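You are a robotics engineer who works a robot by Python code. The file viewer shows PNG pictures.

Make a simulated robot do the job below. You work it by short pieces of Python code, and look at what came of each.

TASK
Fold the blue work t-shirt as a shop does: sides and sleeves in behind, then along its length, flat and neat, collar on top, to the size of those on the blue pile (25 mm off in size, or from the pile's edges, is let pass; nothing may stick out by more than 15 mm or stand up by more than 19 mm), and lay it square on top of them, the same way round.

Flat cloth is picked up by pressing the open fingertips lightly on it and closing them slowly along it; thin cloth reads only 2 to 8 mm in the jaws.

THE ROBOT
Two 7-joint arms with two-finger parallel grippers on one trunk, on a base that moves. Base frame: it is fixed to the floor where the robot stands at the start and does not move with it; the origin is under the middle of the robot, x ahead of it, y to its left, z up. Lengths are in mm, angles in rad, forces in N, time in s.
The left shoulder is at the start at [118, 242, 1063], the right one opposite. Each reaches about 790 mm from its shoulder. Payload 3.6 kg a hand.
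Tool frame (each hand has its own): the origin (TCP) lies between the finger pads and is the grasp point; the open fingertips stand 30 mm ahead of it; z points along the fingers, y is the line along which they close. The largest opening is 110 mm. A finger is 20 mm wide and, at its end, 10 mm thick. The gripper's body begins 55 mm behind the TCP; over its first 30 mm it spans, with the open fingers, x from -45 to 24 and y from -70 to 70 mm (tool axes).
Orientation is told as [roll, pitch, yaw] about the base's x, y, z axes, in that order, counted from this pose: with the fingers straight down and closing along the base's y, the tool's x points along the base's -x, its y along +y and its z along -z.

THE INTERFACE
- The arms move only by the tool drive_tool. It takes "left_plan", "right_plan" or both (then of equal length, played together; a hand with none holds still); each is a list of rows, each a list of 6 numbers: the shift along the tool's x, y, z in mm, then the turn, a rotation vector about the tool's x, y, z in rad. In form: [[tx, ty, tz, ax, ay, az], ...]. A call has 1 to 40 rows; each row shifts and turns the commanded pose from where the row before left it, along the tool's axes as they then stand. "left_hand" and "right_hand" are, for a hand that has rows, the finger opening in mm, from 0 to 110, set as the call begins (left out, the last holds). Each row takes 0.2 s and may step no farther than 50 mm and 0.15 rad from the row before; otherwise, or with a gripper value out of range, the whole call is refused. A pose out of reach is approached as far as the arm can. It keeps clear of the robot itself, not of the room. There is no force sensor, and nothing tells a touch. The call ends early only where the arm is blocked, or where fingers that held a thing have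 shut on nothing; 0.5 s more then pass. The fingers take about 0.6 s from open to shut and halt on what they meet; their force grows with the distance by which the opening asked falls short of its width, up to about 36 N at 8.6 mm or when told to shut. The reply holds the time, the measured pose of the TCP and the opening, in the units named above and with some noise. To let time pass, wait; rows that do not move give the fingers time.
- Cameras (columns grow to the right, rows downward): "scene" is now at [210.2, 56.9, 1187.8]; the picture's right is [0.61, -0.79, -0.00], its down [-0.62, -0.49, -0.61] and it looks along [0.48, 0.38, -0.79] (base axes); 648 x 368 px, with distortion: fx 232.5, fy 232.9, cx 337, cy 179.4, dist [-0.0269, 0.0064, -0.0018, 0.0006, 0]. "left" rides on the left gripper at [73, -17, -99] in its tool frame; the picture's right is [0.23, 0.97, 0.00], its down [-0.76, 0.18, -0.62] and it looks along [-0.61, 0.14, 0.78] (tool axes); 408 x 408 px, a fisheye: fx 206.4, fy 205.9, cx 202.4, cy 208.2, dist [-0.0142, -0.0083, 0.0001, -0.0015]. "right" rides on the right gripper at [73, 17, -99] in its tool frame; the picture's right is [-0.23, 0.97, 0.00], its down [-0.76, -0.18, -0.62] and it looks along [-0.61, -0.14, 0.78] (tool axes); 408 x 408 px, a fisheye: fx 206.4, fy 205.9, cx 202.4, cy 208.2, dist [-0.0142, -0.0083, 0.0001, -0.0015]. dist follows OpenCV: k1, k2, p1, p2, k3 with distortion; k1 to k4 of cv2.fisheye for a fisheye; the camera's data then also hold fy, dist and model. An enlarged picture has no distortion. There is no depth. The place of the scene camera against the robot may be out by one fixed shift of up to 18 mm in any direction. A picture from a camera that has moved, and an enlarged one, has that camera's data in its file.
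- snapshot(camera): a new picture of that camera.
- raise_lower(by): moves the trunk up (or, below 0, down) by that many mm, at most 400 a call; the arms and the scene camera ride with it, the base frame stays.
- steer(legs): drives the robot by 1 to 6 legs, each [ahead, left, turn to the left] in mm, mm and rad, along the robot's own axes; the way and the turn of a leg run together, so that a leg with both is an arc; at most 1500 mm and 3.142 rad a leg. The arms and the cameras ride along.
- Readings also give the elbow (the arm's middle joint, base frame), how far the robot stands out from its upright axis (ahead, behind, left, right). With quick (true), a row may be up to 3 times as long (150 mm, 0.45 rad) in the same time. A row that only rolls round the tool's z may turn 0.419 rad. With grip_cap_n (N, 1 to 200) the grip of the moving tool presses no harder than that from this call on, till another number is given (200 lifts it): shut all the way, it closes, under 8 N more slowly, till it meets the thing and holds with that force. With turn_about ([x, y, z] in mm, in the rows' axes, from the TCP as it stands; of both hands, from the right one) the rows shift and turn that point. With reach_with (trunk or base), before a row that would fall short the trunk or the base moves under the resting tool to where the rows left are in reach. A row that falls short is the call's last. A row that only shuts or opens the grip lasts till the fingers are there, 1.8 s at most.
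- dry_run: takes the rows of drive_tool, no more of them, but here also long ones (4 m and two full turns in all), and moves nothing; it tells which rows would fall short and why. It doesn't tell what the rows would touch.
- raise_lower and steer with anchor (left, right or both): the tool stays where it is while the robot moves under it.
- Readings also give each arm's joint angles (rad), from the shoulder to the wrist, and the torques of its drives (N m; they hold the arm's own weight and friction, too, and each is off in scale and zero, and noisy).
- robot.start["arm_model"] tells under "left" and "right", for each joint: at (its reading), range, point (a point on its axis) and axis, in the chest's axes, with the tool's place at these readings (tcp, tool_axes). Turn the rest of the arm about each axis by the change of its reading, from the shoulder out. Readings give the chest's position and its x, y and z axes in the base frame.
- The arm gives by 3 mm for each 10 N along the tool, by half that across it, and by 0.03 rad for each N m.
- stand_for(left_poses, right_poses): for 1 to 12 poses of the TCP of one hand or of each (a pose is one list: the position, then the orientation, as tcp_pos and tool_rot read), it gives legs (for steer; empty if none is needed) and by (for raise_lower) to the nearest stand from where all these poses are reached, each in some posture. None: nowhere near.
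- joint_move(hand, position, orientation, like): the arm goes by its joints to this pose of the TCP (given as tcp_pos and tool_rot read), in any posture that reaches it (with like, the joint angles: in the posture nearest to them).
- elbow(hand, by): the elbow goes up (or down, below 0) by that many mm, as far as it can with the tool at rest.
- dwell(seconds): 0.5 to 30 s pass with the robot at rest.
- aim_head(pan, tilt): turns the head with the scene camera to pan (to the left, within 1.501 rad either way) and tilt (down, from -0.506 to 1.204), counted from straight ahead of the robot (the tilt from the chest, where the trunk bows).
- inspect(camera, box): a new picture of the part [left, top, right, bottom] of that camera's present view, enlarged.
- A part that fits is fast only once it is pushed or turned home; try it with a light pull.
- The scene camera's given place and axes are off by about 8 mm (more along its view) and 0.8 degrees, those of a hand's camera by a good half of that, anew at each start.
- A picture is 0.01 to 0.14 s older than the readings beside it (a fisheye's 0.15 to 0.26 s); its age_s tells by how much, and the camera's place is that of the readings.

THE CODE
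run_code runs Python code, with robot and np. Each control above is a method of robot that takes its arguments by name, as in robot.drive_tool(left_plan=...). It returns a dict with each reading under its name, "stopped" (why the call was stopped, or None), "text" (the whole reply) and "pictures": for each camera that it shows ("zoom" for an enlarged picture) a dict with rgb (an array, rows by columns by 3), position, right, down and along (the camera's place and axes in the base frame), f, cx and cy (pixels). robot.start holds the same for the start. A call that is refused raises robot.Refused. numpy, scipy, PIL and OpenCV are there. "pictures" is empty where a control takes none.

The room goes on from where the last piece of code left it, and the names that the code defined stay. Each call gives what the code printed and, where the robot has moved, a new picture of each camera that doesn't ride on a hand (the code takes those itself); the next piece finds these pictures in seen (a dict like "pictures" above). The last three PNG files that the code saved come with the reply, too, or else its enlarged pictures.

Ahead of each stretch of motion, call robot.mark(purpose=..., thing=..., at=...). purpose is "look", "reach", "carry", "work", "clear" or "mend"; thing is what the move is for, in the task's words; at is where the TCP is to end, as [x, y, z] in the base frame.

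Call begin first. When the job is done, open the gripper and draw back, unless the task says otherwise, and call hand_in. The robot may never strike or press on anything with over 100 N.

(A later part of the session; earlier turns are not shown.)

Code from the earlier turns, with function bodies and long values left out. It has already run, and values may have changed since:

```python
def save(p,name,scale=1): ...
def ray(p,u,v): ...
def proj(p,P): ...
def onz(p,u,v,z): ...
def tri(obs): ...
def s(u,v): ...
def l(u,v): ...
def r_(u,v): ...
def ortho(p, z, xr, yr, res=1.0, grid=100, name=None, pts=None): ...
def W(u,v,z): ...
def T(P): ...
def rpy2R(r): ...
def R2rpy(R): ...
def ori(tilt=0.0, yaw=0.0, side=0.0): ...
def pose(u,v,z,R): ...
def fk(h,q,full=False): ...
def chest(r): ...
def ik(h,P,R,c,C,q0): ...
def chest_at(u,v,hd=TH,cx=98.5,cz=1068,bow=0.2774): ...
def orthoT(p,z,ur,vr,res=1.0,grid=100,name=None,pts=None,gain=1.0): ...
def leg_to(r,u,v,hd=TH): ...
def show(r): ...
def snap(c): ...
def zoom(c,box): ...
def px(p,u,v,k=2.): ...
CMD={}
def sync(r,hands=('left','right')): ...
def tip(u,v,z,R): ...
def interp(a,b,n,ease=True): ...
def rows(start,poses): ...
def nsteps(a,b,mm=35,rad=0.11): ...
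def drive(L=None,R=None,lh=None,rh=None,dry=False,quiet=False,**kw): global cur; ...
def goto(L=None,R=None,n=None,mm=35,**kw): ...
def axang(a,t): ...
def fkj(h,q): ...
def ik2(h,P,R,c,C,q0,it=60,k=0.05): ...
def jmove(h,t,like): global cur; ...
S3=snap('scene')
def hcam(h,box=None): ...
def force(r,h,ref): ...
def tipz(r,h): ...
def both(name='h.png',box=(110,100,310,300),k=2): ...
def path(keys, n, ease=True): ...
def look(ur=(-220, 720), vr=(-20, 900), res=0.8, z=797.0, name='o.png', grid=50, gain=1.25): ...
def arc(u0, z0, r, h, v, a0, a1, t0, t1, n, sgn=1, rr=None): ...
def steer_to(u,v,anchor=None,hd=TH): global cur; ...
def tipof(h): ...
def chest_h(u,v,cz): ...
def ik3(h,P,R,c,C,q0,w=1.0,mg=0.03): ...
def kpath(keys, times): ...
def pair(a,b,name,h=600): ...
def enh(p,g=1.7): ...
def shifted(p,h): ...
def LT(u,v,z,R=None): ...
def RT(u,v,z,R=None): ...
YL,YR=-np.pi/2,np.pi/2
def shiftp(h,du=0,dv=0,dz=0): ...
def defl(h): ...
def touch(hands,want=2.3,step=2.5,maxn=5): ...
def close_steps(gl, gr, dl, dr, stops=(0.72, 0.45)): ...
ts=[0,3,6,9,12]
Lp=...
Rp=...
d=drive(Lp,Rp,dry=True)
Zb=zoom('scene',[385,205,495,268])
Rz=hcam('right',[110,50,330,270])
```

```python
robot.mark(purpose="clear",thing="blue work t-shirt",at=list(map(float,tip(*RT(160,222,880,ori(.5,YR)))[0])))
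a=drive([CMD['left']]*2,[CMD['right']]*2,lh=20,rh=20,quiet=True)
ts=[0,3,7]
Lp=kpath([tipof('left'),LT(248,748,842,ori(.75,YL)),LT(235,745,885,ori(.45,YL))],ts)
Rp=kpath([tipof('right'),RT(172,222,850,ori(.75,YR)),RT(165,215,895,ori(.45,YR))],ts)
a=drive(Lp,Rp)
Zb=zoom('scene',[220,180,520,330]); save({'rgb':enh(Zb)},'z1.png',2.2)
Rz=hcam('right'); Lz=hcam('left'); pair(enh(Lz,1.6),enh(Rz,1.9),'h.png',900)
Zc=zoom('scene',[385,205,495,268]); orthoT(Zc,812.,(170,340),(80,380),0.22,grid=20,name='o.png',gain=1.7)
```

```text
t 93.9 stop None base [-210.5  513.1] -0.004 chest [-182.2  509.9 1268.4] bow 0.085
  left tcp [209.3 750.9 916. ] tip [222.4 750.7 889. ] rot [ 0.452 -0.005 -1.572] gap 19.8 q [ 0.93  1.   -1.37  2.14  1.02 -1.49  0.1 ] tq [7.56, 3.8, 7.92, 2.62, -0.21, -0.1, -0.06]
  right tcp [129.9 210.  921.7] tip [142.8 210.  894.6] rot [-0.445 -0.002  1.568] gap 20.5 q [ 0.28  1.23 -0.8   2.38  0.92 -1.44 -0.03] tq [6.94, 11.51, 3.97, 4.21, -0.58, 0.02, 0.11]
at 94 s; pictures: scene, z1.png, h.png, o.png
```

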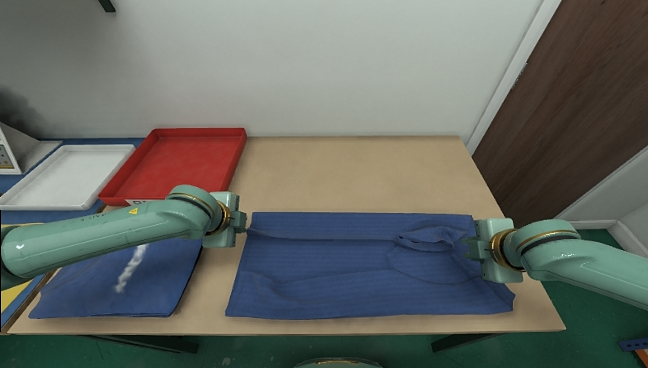

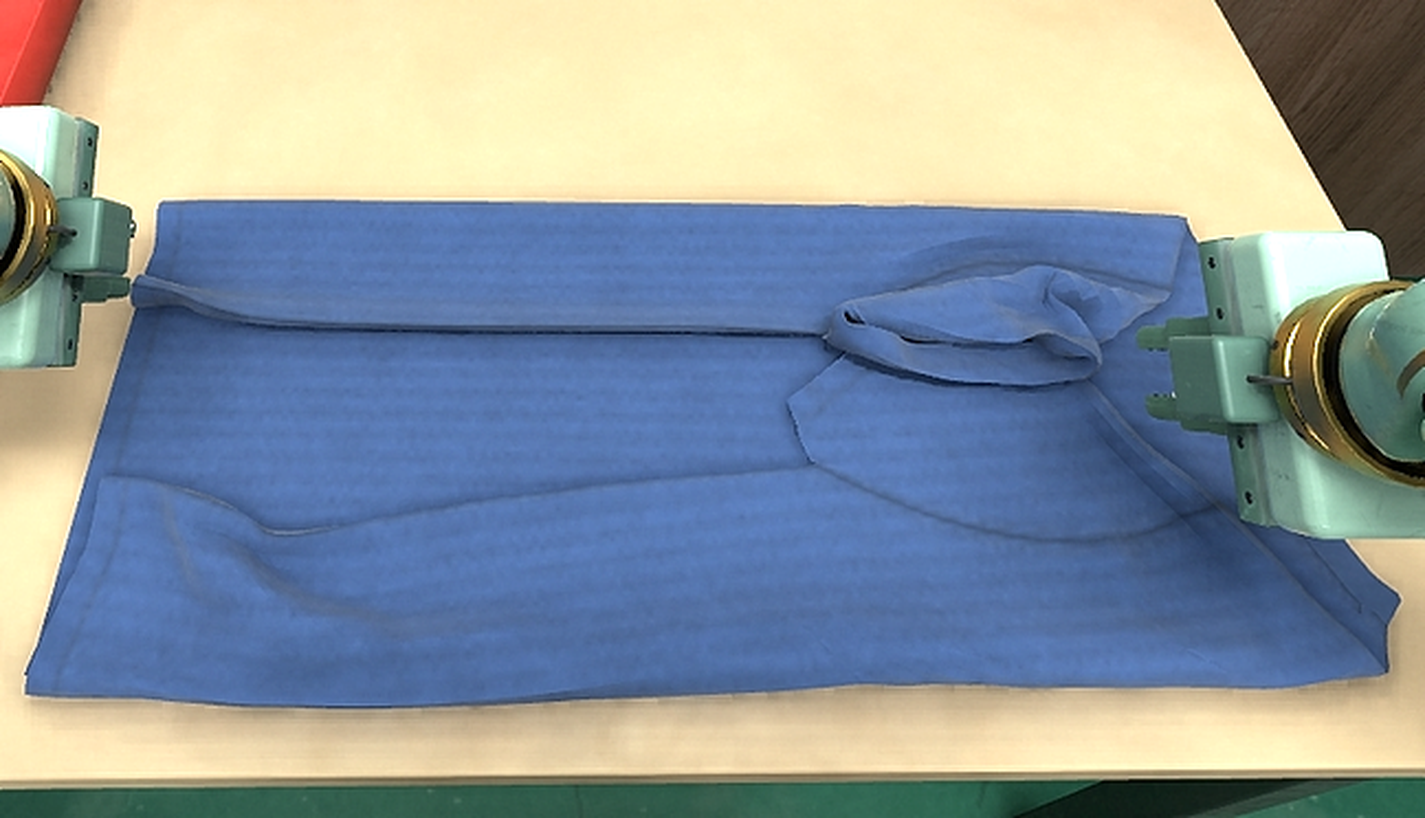

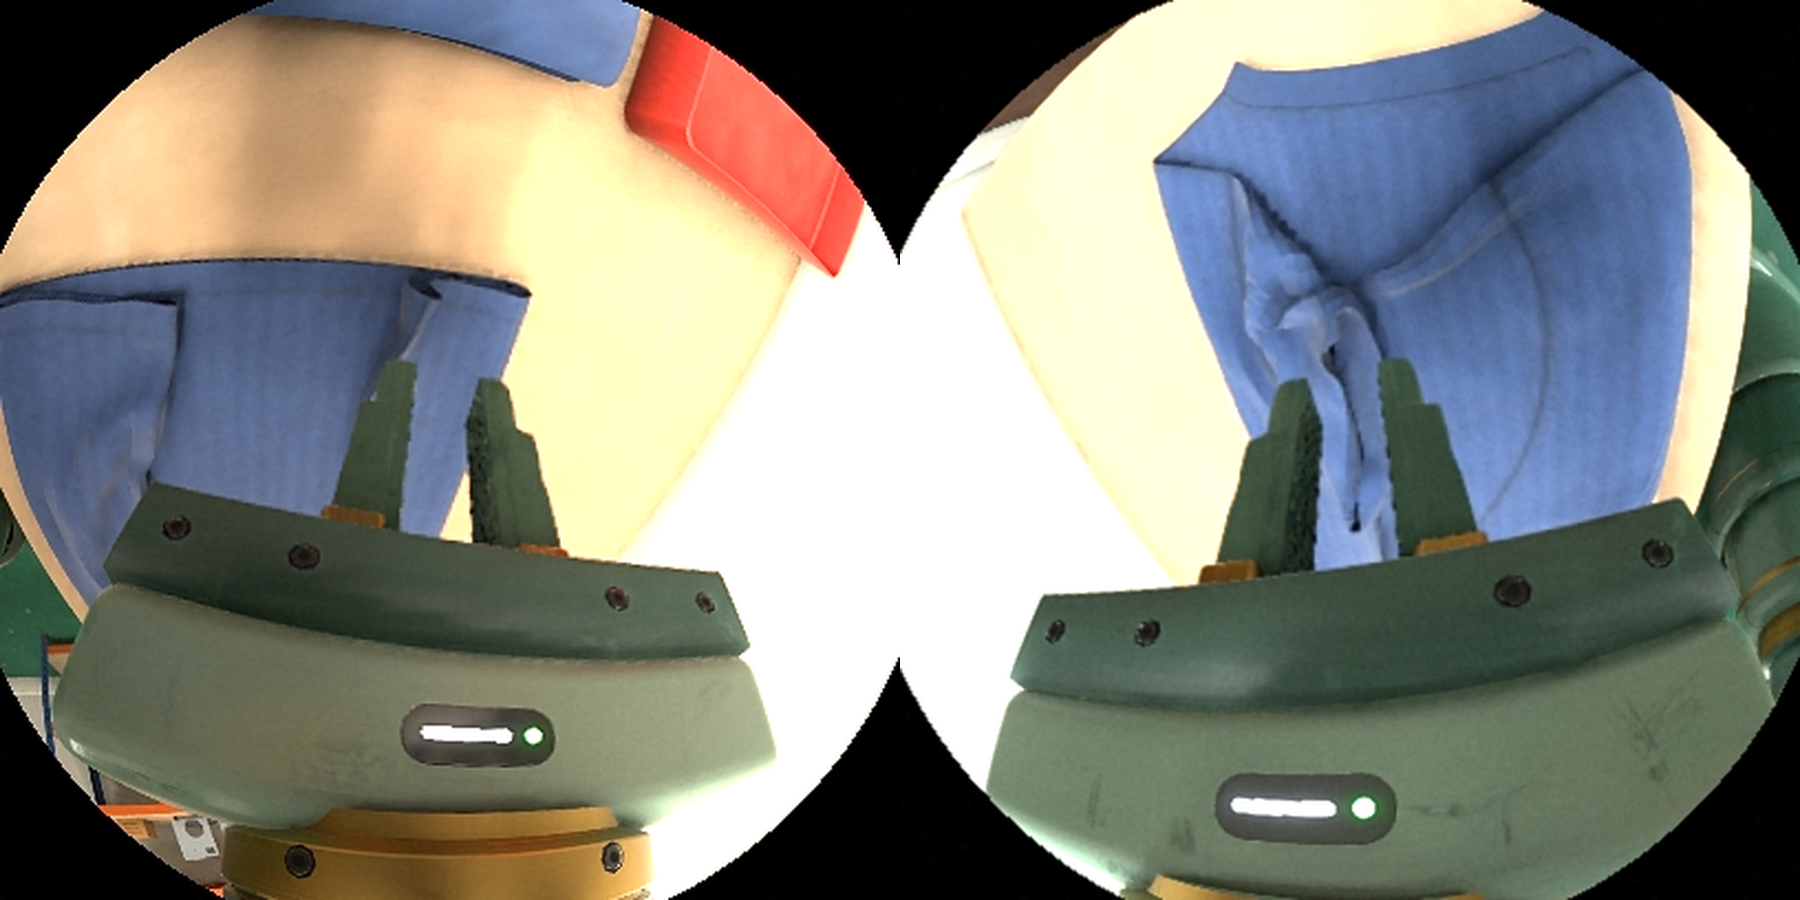

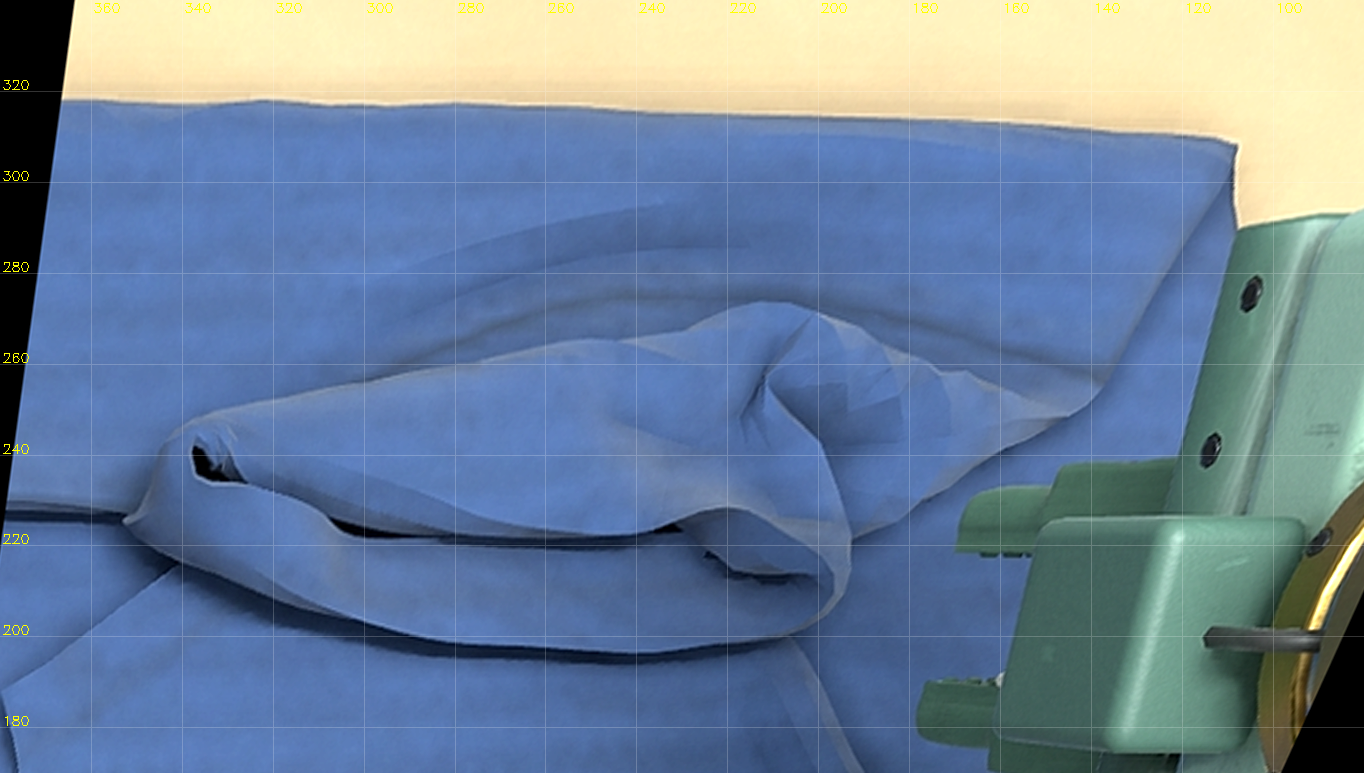

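```python
robot.mark(purpose="work",thing="smooth the far sleeve and hem corner of the blue work t-shirt",at=list(map(float,tip(*RT(115,250,815))[0])))
ts=[0,11,14,17]
Lp=kpath([tipof('left'),LT(287,746,858,ori(0.03,-0.12)),LT(290,746,828),LT(290,746,807.5)],ts)
Rp=kpath([tipof('right'),RT(288,246,868,ori(0.03,0.12)),RT(292,248,838),RT(292,248,815)],ts)
d=drive(Lp,Rp,dry=True)
if 'every row' in d['text']:
    a=drive(Lp,Rp,lh=14,rh=44); both('h0.png')
    a=drive(interp(CMD['left'],tip(*LT(245,748,807.5)),5),interp(CMD['right'],tip(*RT(232,248,815)),5))
    Z=look(ur=(-30,480),z=800.); both()
```

```text
every row is in reach
t 97.7 stop None base [-210.4  513.1] -0.004 chest [-182.1  510.1 1267.5] bow 0.085
  left tcp [277.8 752.3 841.3] tip [277.7 752.2 811.3] rot [-0.002  0.004 -0.004] gap 13.9 q [ 0.96  0.64 -1.24  1.39  1.55 -1.64  1.2 ] tq [9.98, 1.85, 7.85, 2.27, -0.03, 0.12, -0.07]
  right tcp [270.1 243.8 844.8] tip [270.  243.9 814.8] rot [0.003 0.004 0.001] gap 44.5 q [ 0.7   0.57 -0.77  1.43  1.43 -1.92  1.15] tq [14.75, 6.05, 4.05, 5.48, -0.15, 0.13, 0.12]
t 99.2 stop None base [-210.4  513.1] -0.004 chest [-182.1  510.2 1267.5] bow 0.085
  left tcp [232.4 754.1 841.2] tip [232.3 754.1 811.2] rot [-0.002  0.002 -0.004] gap 13.9 q [ 0.9   0.75 -1.26  1.61  1.52 -1.64  1.31] tq [9.27, 2.65, 7.91, 2.35, 0.1, -0.02, -0.08]
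  right tcp [209.6 243.9 844.7] tip [209.5 244.1 814.7] rot [ 0.005  0.002 -0.001] gap 44.5 q [ 0.56  0.7  -0.78  1.7   1.44 -1.92  1.29] tq [12.06, 7.27, 4.26, 5.4, 0.04, 0.08, 0.13]
at 99 s; pictures: scene, h0.png, o.png, h.png
```

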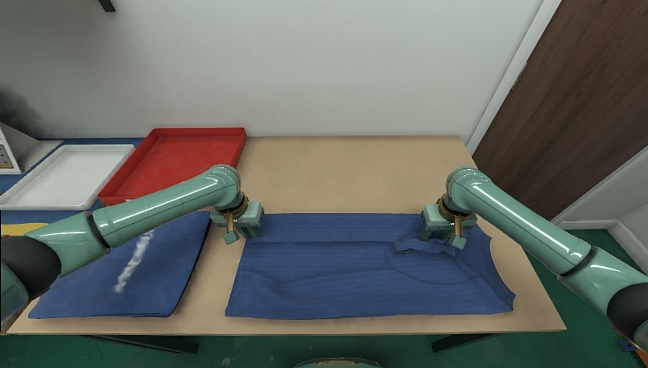

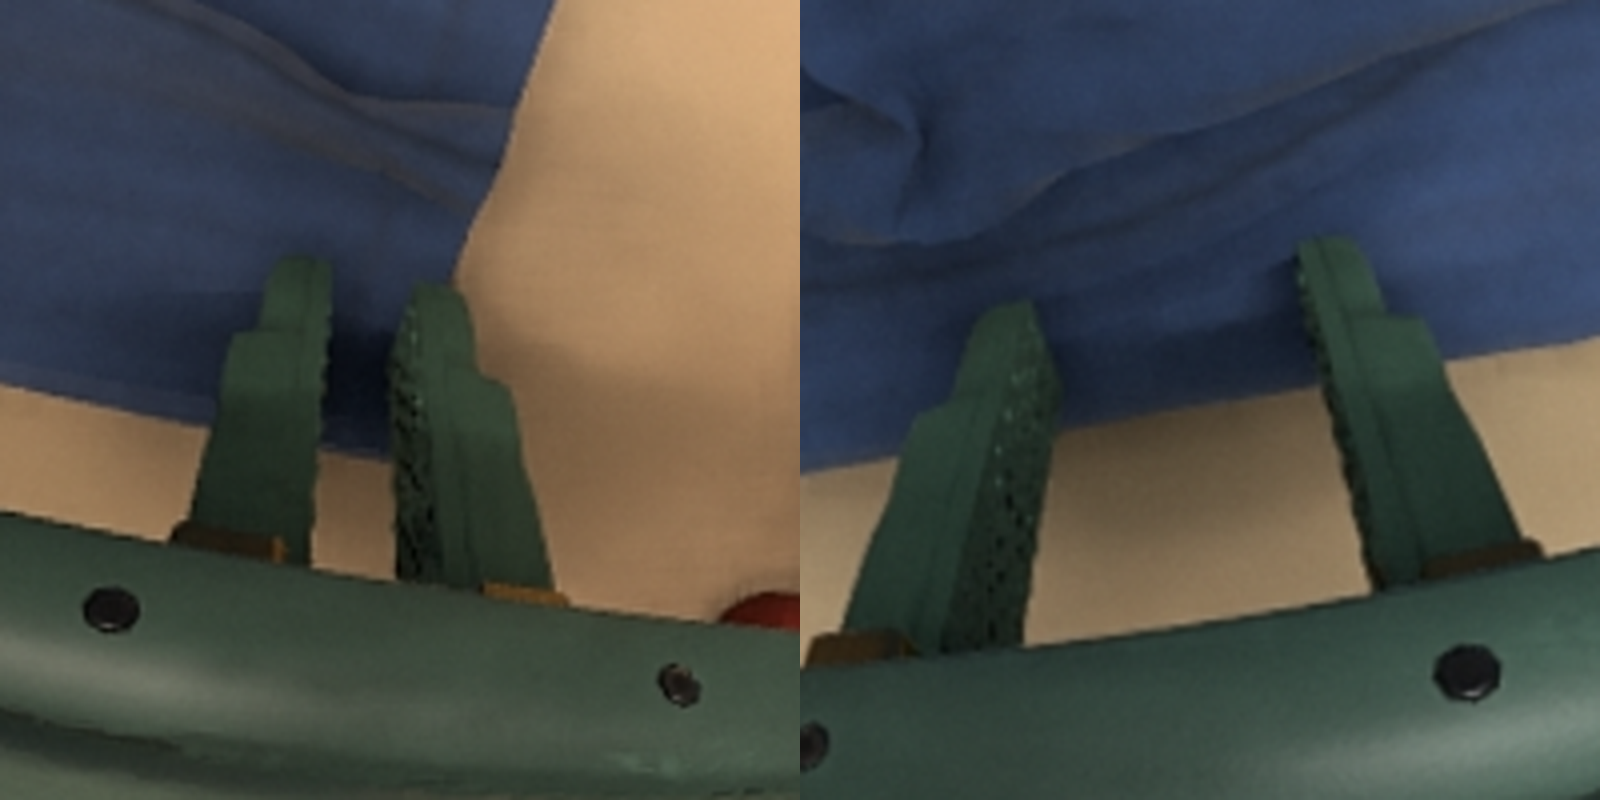

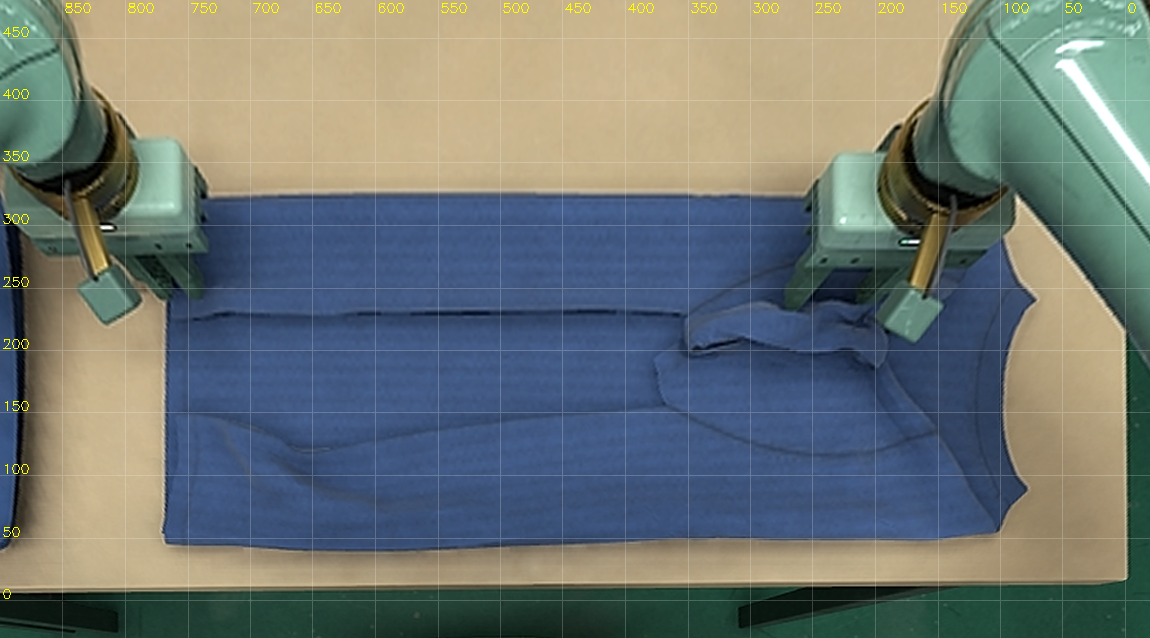

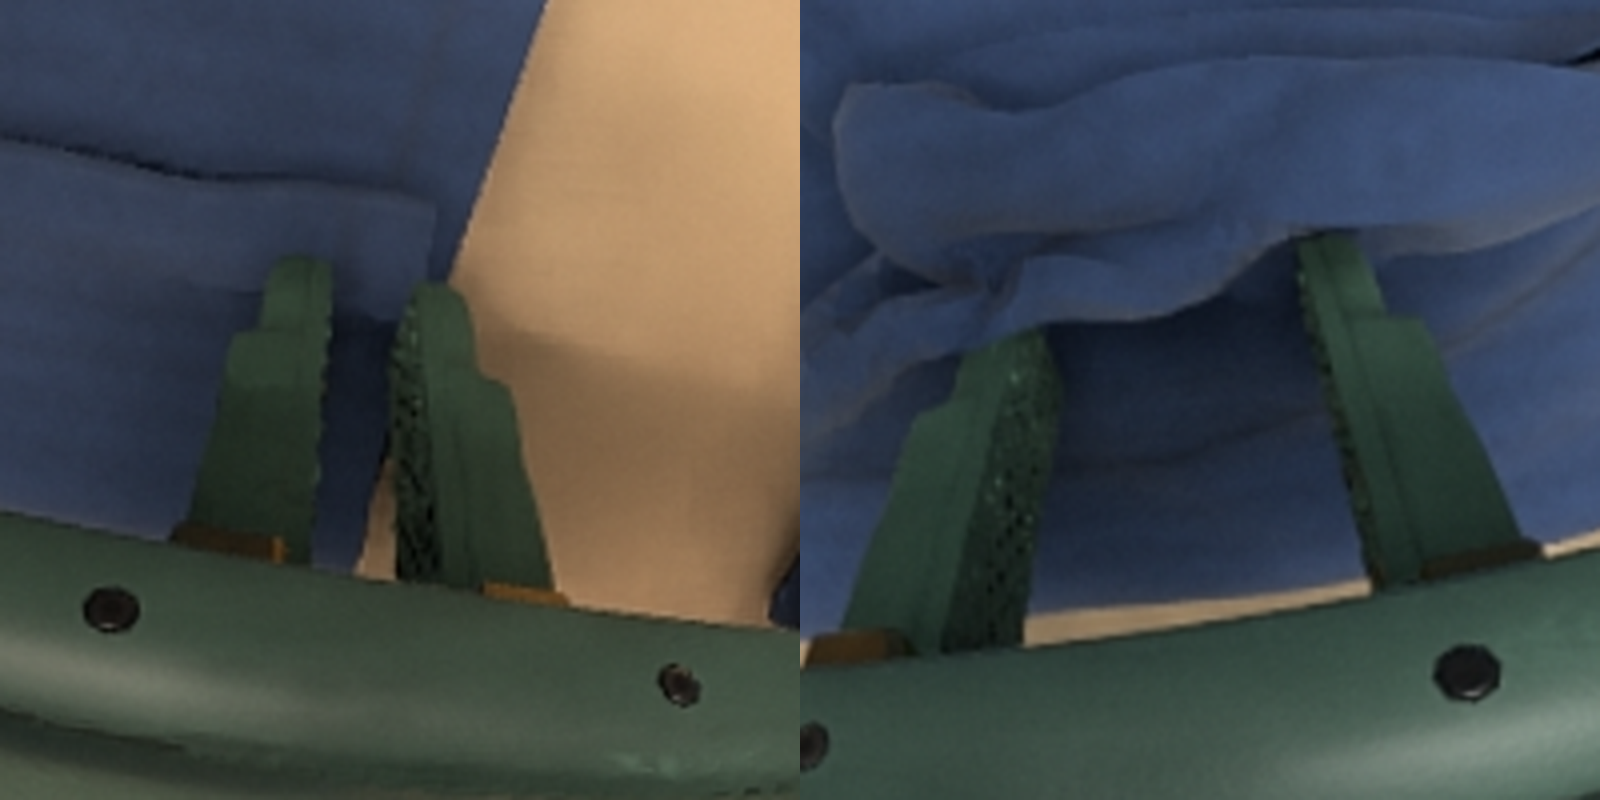

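```python
Lp=kpath([tipof('left'),LT(222,748,808),LT(205,745,845)],[0,2,6])
a=drive(Lp,interp(CMD['right'],tip(*RT(172,250,815)),6))
Z=look(ur=(-30,480),z=800.); both(box=(60,50,360,350),k=1)
```

```text
t 101.0 stop None base [-210.4  513.1] -0.004 chest [-182.3  510.1 1267.7] bow 0.085
  left tcp [192.1 751.3 879.5] tip [192.1 751.2 849.5] rot [-0.003  0.    -0.003] gap 13.9 q [ 0.92  0.86 -1.27  1.86  1.58 -1.73  1.49] tq [8.6, 3.41, 7.83, 2.32, 0.09, -0.08, -0.05]
  right tcp [150.6 245.7 845.1] tip [150.5 245.9 815.1] rot [ 0.007  0.002 -0.001] gap 44.5 q [ 0.41  0.81 -0.77  1.93  1.42 -1.91  1.4 ] tq [9.62, 8.27, 4.02, 4.77, 0.13, 0.03, 0.04]
at 102 s; pictures: scene, o.png, h.png
```

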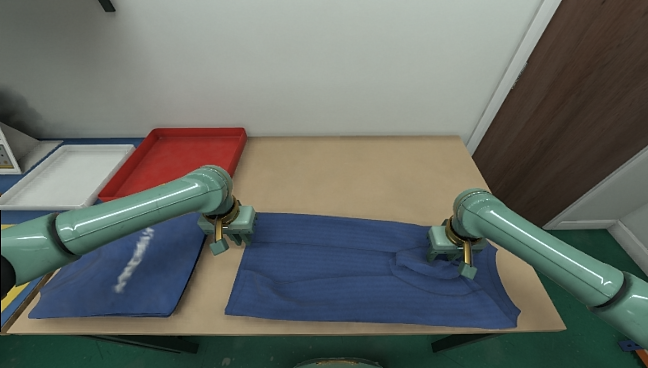

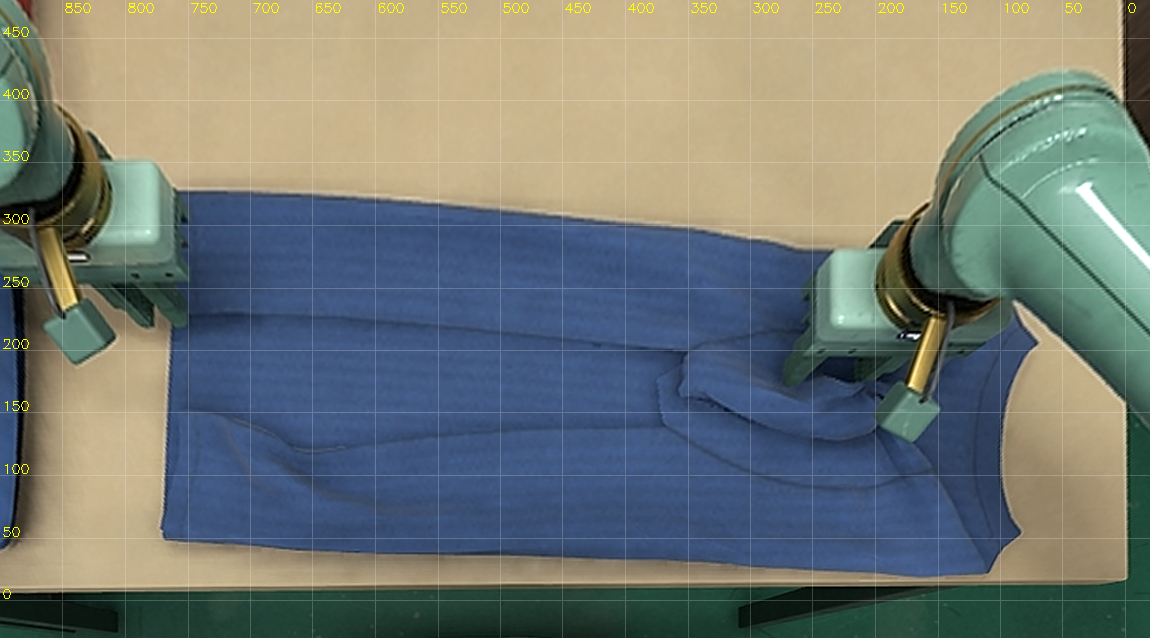

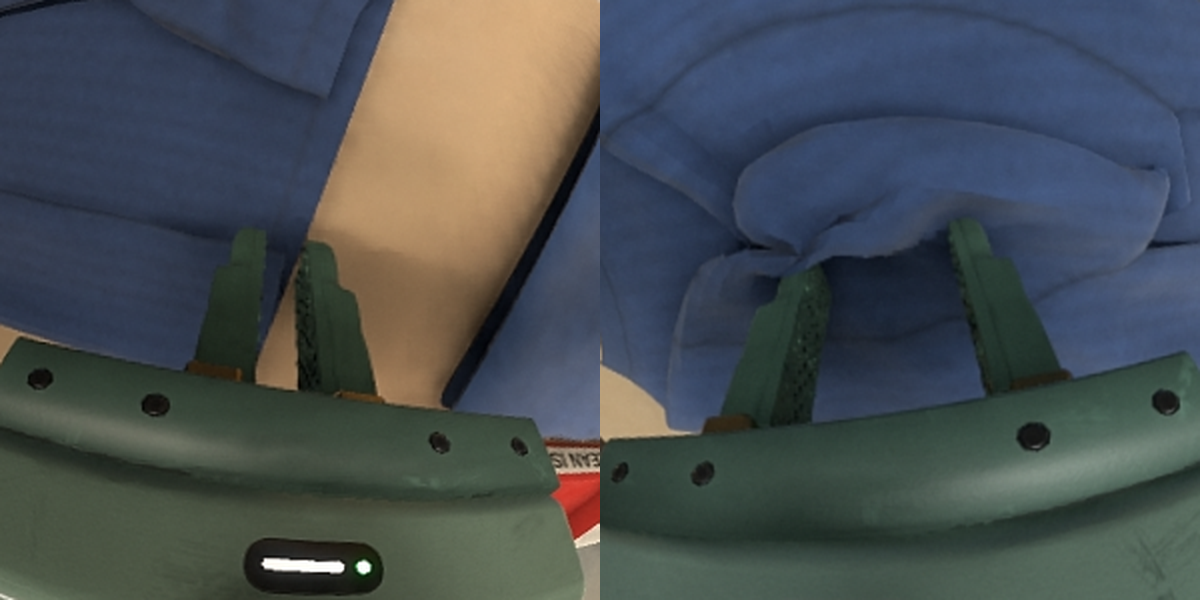

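```python
Zb=zoom('scene',[385,220,515,300]); save({'rgb':enh(Zb)},'z1.png',2.2)
Rz=hcam('right',[90,90,310,260]); save({'rgb':enh(Rz,2.0)},'r.png',2.8)
```

```text
at 102 s; pictures: z1.png, r.png
```

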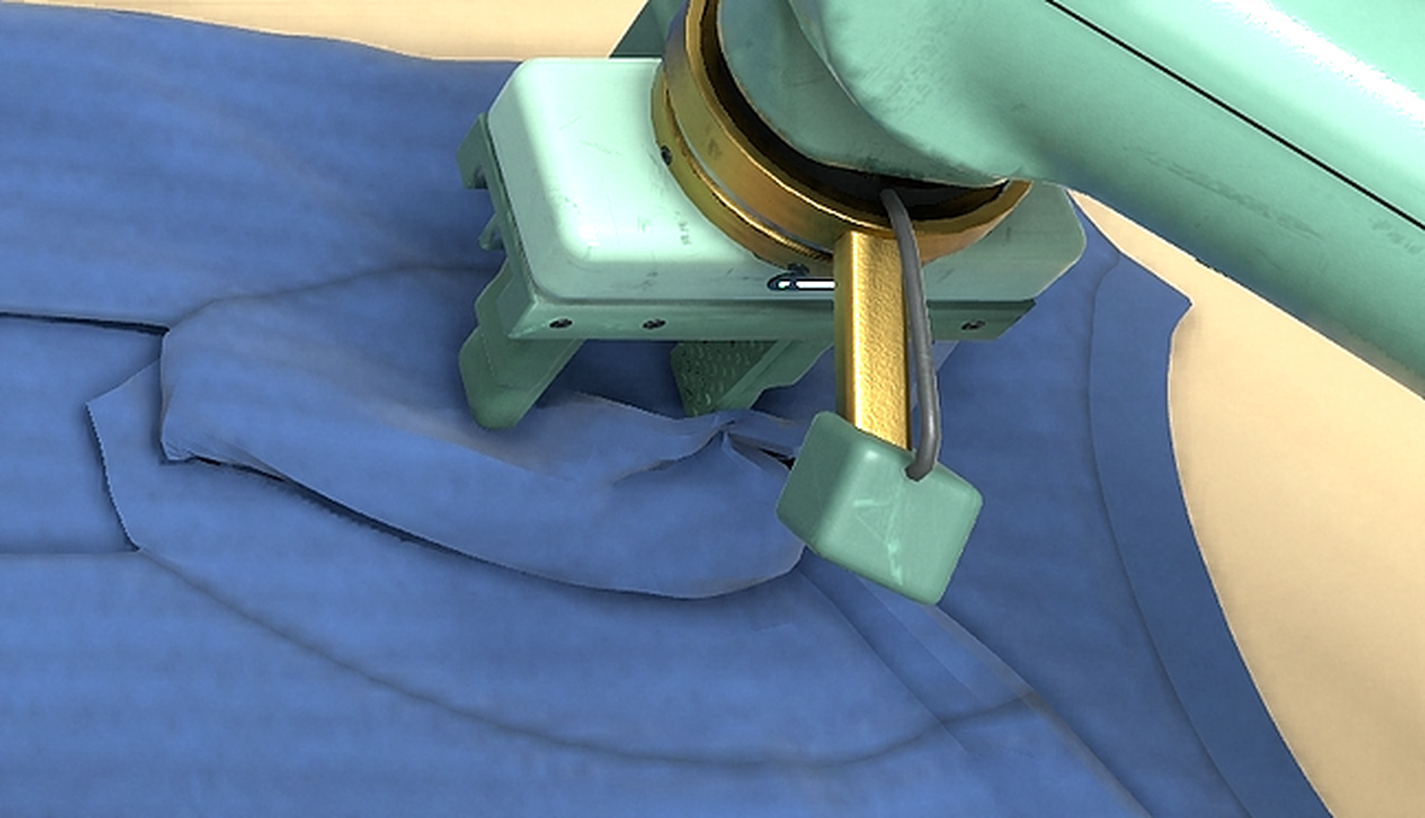

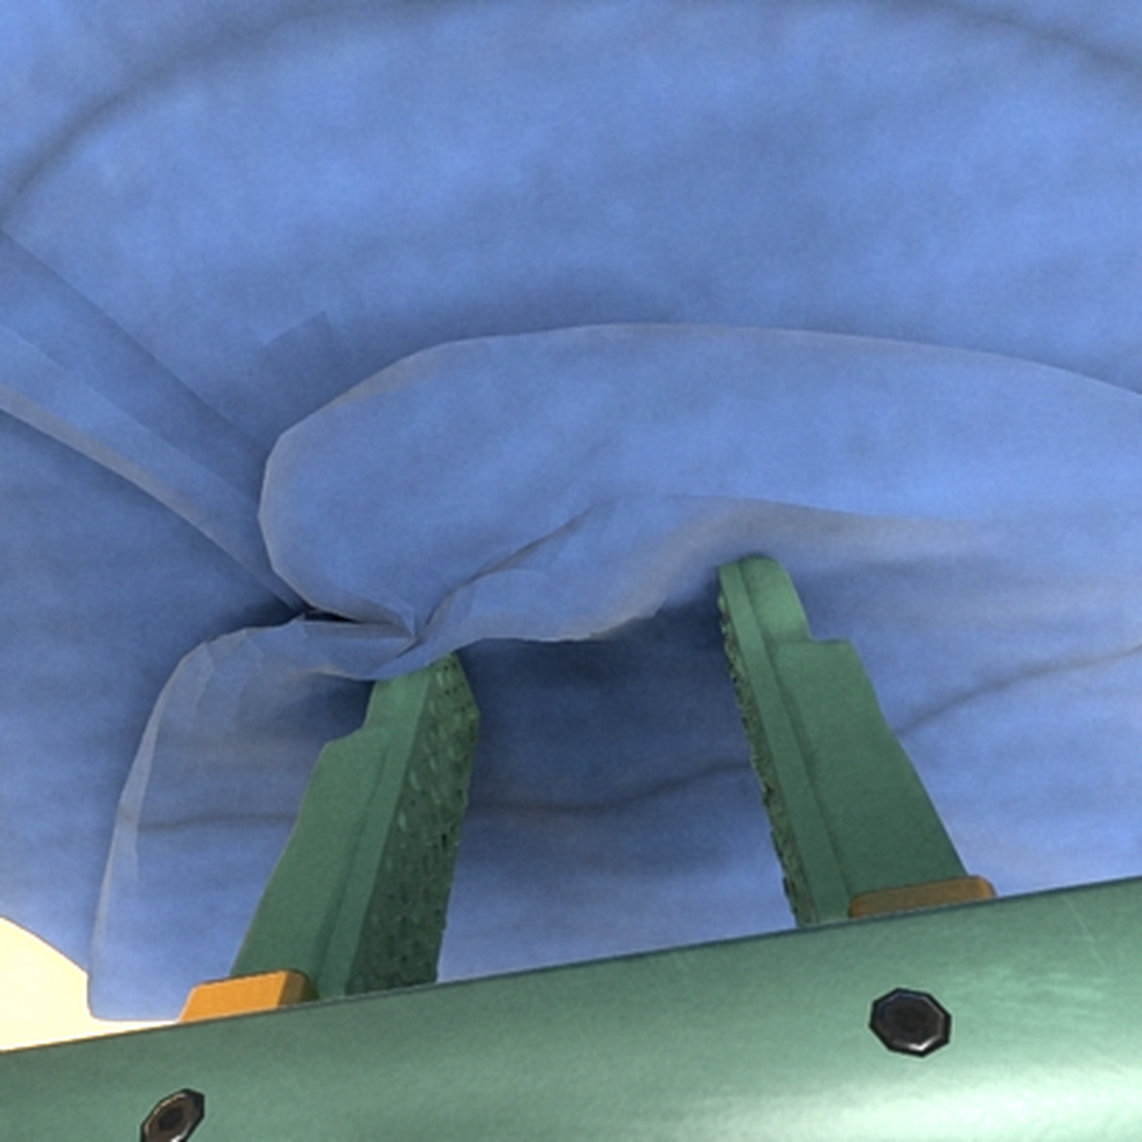

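```python
a=goto(None,tip(*RT(158,212,816)),n=5)
Z=look(ur=(-30,480),z=800.)
Rz=hcam('right',[90,90,310,260]); save({'rgb':enh(Rz,2.0)},'r.png',2.2)
```

```text
t 102.9 stop None base [-210.4  513.1] -0.004 chest [-182.2  510.1 1267.7] bow 0.085
  left tcp [192.5 751.5 879. ] tip [192.5 751.4 849. ] rot [-0.003  0.002 -0.003] gap 13.9 q [ 0.92  0.86 -1.27  1.86  1.58 -1.73  1.49] tq [8.45, 3.69, 7.98, 2.53, 0.0, 0.0, -0.02]
  right tcp [135.9 208.2 845.6] tip [135.8 208.5 815.6] rot [ 0.009  0.003 -0.001] gap 44.5 q [ 0.34  0.92 -0.71  1.96  1.42 -1.81  1.3 ] tq [8.55, 10.67, 4.21, 4.47, -0.1, 0.0, 0.09]
at 103 s; pictures: scene, o.png, r.png
```

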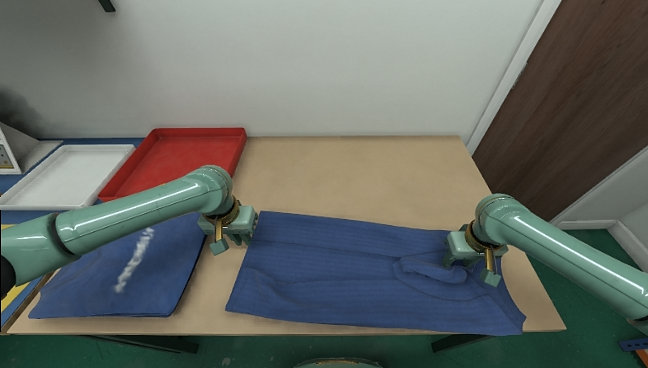

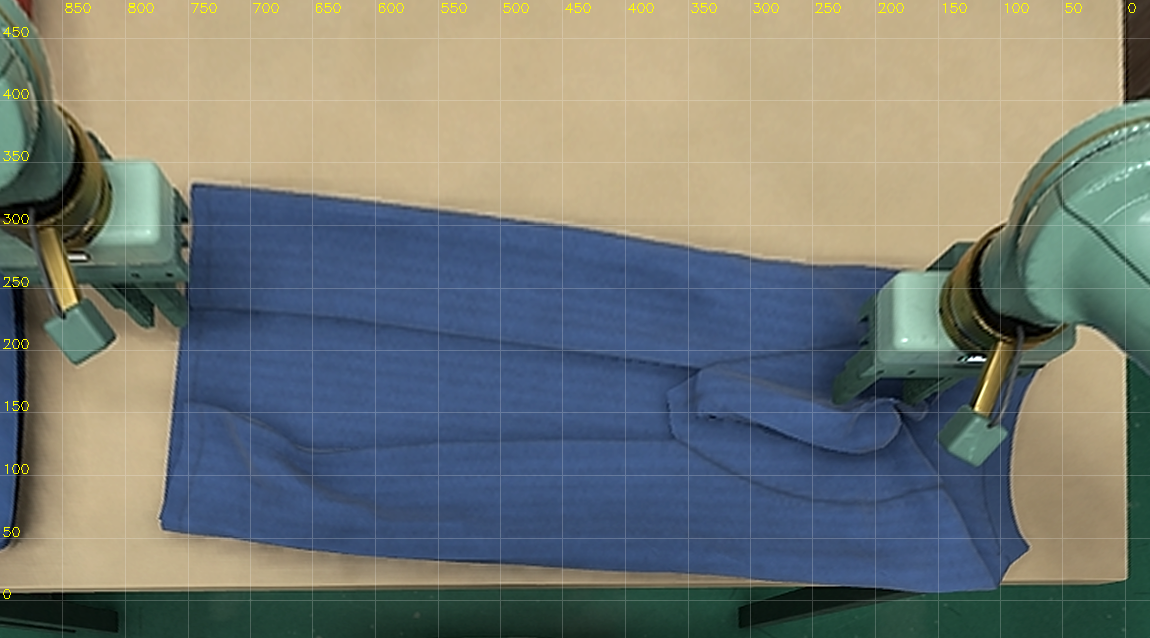

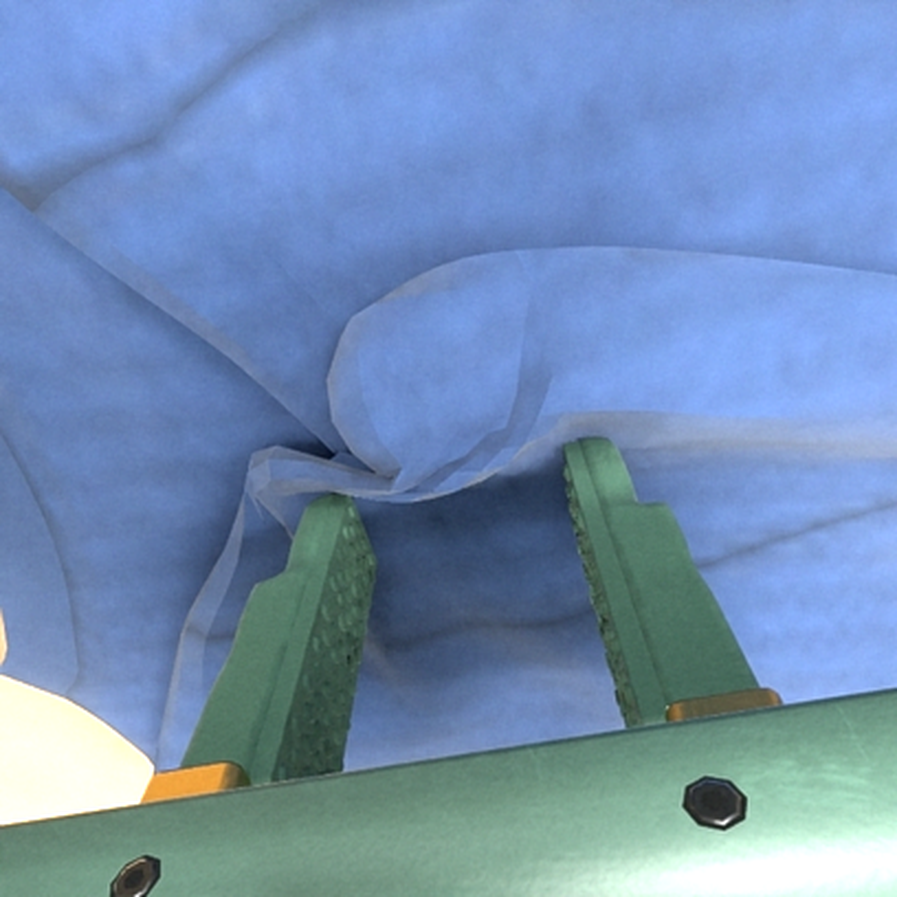

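```python
robot.mark(purpose="clear",thing="blue work t-shirt",at=list(map(float,tip(*RT(185,160,880))[0])))
Rp=kpath([tipof('right'),RT(166,213,838),RT(200,150,885)],[0,2,6])
a=drive(None,Rp)
Zf=look(ur=(-30,480),z=800.)
Zb=zoom('scene',[385,225,515,305]); Rz=hcam('right',[150,80,370,300]); pair(enh(Zb),enh(Rz,1.9),'z1.png',700)
for q in((850,622),(405,630),(375,630)): print(T(onz(*px(S3,*q),0)))
```

```text
t 105.2 stop None base [-210.4  513.1] -0.004 chest [-182.3  510.  1267.7] bow 0.085
  left tcp [192.6 751.4 879. ] tip [192.6 751.3 849. ] rot [-0.004  0.002 -0.005] gap 13.9 q [ 0.92  0.86 -1.27  1.86  1.58 -1.73  1.49] tq [8.35, 3.49, 7.93, 2.46, 0.02, 0.01, -0.03]
  right tcp [177.3 145.7 913.9] tip [177.1 145.9 883.9] rot [ 0.007  0.005 -0.003] gap 44.5 q [ 0.49  1.06 -0.64  1.9   1.69 -1.9   1.21] tq [10.0, 11.42, 4.93, 3.8, -0.17, 0.09, 0.12]
[44.2 21.6  0. ]
[  36.9 1219.1    0. ]
[  36.8 1300.4    0. ]
at 105 s; pictures: scene, o.png, z1.png
```

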